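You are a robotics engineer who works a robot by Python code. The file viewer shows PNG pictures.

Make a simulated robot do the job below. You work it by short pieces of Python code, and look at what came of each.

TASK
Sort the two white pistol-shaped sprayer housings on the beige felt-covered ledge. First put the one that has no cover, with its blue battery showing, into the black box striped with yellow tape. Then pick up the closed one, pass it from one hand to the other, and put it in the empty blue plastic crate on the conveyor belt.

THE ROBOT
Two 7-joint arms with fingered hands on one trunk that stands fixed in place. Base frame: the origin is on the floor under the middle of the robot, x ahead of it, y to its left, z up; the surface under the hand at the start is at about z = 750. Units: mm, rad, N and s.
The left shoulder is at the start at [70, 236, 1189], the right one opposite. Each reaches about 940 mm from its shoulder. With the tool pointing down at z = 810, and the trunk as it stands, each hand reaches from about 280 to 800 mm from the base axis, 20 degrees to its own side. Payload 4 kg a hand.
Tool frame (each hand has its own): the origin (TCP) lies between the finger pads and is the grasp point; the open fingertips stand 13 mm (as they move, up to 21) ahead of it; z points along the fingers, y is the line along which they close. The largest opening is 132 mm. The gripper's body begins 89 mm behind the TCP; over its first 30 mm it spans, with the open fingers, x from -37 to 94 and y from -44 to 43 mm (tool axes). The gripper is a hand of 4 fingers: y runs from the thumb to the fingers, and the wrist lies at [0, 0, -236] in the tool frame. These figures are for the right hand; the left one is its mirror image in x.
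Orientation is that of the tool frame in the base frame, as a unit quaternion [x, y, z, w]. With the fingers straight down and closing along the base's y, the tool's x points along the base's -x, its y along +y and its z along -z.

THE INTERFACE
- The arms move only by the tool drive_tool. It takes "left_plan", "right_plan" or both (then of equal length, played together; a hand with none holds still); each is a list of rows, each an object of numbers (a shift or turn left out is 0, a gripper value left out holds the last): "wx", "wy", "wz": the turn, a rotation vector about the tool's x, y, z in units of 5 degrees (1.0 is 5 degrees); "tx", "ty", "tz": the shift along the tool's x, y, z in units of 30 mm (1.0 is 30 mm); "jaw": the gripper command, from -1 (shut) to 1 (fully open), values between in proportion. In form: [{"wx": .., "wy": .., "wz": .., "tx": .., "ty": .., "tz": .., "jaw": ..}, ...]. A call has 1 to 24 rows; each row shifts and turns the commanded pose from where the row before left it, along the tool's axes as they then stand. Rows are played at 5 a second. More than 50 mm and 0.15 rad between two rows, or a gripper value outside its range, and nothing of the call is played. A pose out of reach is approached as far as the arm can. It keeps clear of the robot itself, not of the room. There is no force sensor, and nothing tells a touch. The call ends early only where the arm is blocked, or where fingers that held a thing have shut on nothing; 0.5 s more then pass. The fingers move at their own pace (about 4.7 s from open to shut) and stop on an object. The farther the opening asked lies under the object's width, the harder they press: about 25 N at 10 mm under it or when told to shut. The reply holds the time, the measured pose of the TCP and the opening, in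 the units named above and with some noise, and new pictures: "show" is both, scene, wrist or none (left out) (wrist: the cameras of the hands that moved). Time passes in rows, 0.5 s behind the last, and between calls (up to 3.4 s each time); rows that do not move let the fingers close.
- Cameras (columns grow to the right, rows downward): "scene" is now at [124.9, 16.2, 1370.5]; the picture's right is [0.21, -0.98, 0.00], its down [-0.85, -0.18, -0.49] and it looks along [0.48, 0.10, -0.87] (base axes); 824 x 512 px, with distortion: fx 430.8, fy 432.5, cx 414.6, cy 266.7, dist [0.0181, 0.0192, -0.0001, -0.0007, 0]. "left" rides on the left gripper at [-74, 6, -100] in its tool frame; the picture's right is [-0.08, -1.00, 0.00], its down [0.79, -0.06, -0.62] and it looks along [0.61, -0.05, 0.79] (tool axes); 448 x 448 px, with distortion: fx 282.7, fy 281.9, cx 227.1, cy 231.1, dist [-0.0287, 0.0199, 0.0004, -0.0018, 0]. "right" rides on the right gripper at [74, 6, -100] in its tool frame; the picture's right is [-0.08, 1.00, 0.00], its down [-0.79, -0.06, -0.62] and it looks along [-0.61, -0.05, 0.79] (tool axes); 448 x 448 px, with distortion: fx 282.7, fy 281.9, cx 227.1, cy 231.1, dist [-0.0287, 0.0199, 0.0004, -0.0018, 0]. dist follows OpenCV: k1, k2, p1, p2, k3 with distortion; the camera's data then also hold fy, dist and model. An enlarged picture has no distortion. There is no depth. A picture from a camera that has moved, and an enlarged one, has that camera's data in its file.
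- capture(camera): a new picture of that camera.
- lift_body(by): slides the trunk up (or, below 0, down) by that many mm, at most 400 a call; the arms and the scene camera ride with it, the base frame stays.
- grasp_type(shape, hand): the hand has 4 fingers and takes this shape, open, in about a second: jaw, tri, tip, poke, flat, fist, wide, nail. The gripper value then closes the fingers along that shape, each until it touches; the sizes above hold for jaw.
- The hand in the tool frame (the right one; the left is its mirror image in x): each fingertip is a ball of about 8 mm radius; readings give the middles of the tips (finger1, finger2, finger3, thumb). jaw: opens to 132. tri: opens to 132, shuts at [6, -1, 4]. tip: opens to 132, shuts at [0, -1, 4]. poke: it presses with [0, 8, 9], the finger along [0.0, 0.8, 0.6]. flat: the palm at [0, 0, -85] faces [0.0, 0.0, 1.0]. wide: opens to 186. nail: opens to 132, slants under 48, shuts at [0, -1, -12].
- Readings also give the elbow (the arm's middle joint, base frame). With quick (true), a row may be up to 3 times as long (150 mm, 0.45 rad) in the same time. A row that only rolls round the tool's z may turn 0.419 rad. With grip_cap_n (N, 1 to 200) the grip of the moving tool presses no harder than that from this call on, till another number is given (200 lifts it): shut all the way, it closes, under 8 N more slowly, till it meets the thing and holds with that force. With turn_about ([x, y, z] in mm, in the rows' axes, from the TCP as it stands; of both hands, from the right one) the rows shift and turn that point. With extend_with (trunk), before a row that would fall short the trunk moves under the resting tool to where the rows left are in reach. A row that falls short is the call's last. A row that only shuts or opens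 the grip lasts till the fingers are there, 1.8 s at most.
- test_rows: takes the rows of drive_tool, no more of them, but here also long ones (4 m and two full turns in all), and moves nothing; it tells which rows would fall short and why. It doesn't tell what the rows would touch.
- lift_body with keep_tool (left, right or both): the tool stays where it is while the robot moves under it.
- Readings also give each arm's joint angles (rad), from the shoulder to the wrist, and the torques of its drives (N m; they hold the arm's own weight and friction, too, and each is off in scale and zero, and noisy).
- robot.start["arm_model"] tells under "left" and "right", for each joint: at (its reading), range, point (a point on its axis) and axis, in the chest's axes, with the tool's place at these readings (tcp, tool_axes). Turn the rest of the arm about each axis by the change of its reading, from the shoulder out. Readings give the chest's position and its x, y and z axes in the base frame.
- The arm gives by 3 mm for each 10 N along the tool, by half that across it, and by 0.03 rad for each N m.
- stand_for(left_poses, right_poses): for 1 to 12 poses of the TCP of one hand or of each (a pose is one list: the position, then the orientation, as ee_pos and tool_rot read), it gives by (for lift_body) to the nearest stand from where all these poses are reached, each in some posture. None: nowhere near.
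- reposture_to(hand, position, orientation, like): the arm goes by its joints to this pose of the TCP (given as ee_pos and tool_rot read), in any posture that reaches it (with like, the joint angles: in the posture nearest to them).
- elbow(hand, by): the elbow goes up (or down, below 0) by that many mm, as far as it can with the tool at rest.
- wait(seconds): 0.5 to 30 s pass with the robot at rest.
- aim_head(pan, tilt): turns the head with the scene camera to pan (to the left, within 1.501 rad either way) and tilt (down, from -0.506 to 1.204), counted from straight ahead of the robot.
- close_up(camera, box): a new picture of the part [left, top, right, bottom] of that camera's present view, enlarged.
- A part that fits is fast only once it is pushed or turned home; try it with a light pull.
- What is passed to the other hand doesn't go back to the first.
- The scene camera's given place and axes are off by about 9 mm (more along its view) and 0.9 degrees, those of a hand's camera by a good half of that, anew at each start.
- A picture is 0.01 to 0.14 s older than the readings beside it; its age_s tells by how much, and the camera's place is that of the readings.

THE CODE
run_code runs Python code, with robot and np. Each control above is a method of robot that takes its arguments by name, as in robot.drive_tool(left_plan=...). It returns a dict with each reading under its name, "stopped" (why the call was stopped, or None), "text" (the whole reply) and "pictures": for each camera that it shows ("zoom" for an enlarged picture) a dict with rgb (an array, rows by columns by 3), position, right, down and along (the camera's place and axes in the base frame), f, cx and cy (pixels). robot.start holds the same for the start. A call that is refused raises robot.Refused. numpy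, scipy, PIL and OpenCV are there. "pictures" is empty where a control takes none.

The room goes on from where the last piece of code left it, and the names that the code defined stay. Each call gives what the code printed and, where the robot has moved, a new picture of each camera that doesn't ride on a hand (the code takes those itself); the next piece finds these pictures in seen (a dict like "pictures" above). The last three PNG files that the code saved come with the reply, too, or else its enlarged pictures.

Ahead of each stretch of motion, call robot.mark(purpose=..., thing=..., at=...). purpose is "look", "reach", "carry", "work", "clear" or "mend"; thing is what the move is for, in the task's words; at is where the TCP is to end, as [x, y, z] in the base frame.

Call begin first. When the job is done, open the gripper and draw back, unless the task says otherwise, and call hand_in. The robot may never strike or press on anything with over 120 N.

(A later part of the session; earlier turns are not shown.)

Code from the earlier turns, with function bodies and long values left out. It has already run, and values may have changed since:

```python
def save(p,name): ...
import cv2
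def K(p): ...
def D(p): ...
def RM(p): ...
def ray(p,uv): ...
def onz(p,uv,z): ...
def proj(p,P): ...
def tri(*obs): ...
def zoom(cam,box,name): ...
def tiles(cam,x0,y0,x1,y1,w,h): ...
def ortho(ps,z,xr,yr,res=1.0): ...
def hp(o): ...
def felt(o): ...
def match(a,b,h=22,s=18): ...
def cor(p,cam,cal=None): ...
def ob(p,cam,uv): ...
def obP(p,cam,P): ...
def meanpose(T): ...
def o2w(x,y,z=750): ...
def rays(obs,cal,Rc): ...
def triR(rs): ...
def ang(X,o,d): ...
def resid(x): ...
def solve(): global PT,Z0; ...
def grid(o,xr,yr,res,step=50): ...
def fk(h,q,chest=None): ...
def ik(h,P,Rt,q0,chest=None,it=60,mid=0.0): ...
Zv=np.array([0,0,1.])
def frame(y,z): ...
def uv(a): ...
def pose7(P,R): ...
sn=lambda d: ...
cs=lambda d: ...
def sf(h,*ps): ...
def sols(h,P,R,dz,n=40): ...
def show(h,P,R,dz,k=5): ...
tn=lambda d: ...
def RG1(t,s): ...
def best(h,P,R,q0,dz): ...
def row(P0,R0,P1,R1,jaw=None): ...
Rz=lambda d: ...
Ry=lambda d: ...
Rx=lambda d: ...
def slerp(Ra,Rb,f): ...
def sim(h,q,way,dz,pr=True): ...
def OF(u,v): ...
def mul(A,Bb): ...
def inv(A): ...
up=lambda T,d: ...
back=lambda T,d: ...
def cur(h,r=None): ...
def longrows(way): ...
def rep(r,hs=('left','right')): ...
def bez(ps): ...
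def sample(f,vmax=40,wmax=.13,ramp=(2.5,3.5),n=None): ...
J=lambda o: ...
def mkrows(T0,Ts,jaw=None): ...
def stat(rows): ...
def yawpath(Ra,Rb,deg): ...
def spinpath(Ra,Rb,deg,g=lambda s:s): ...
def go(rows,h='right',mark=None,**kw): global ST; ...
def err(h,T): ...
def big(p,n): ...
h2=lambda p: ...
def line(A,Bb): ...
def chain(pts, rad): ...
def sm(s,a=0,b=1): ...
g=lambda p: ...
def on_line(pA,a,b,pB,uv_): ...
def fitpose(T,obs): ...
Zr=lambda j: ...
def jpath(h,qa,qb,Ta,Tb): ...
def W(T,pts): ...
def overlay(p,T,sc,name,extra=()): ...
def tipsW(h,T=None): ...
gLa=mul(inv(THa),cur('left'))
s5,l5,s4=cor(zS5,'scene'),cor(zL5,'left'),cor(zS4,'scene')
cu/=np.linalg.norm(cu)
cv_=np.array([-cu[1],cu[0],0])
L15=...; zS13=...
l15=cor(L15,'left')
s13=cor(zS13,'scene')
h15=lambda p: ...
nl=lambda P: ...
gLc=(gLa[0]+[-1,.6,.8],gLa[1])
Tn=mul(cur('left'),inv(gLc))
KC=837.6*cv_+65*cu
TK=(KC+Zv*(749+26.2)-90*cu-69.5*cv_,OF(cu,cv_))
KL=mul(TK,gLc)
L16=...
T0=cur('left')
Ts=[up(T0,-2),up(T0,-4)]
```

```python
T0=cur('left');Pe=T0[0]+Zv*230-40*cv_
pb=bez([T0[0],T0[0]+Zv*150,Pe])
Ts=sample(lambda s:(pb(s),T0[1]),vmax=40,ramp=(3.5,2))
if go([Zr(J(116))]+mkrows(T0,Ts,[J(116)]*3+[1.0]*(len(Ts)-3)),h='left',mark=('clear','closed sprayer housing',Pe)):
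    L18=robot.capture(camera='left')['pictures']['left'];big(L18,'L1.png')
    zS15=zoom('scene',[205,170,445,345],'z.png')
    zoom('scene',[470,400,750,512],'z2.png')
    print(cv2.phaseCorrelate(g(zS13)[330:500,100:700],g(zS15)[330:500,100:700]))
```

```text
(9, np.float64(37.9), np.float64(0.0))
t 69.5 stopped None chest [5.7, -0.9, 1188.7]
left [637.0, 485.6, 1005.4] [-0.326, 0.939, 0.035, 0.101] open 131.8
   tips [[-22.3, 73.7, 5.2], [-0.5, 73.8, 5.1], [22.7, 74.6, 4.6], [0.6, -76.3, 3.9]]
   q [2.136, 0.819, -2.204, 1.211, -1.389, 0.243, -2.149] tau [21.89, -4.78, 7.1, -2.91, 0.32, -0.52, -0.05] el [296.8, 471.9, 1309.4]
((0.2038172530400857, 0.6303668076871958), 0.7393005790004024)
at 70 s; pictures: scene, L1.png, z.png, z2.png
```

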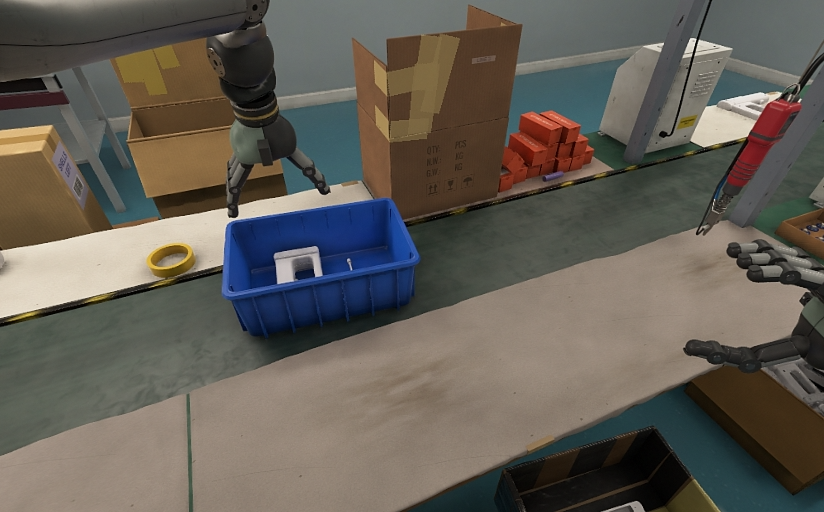

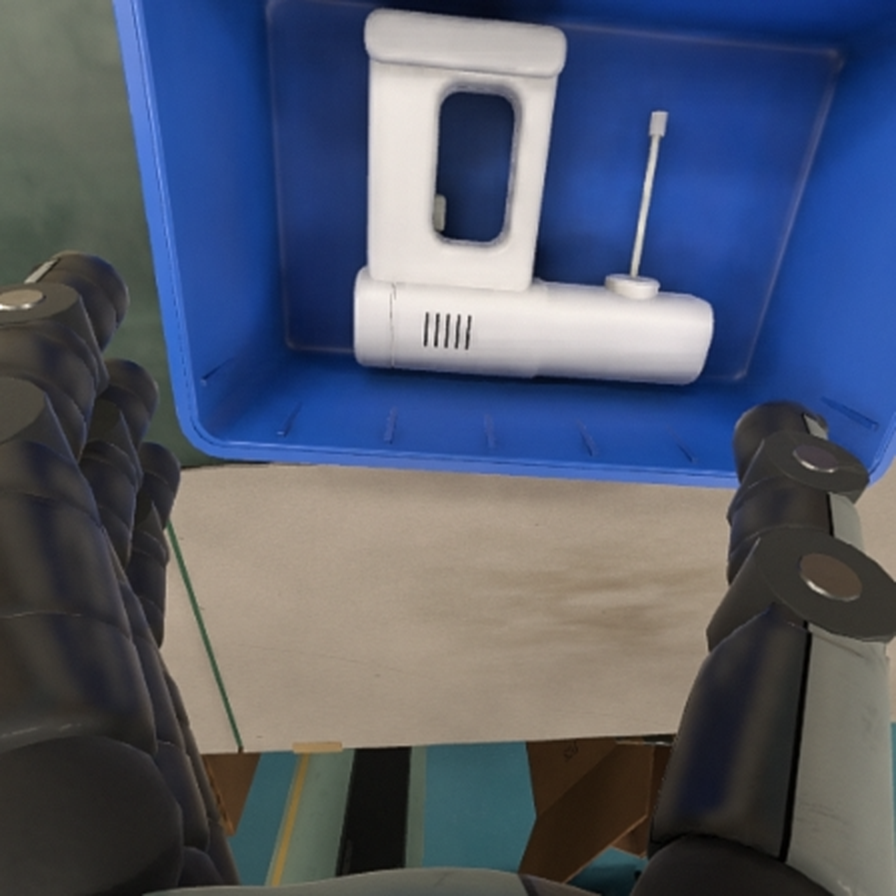

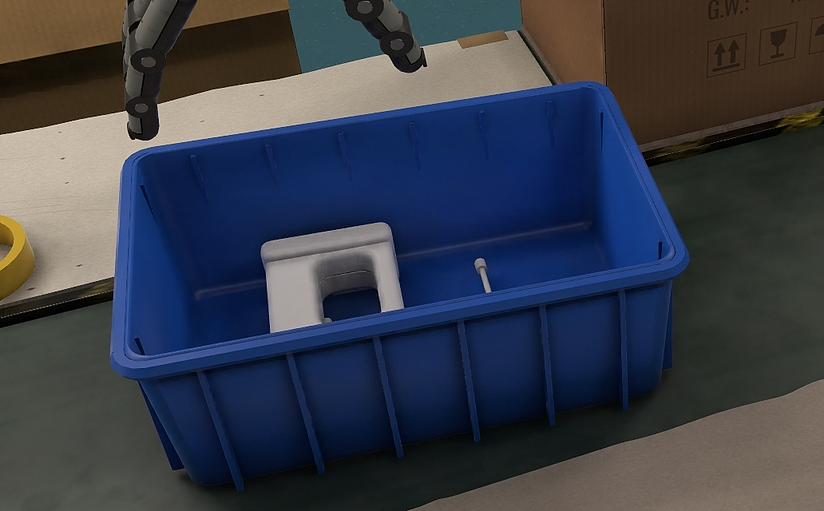

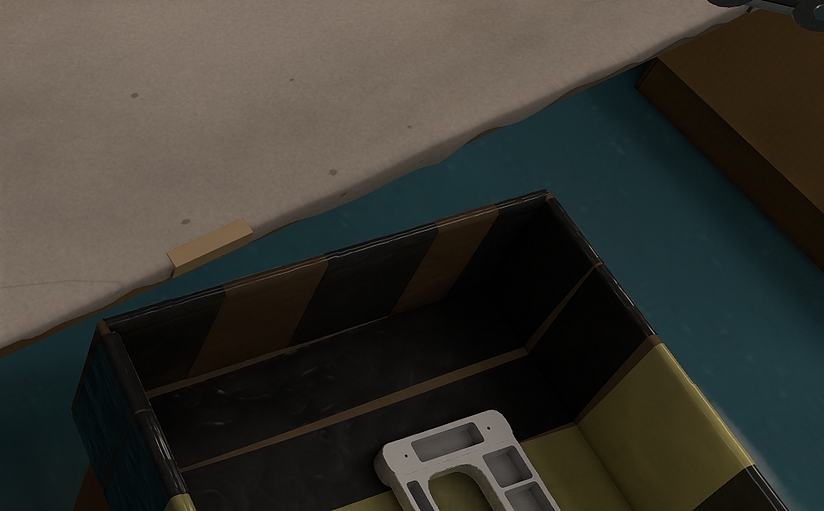

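Request:
hand_in()

```text
Handed in.
```

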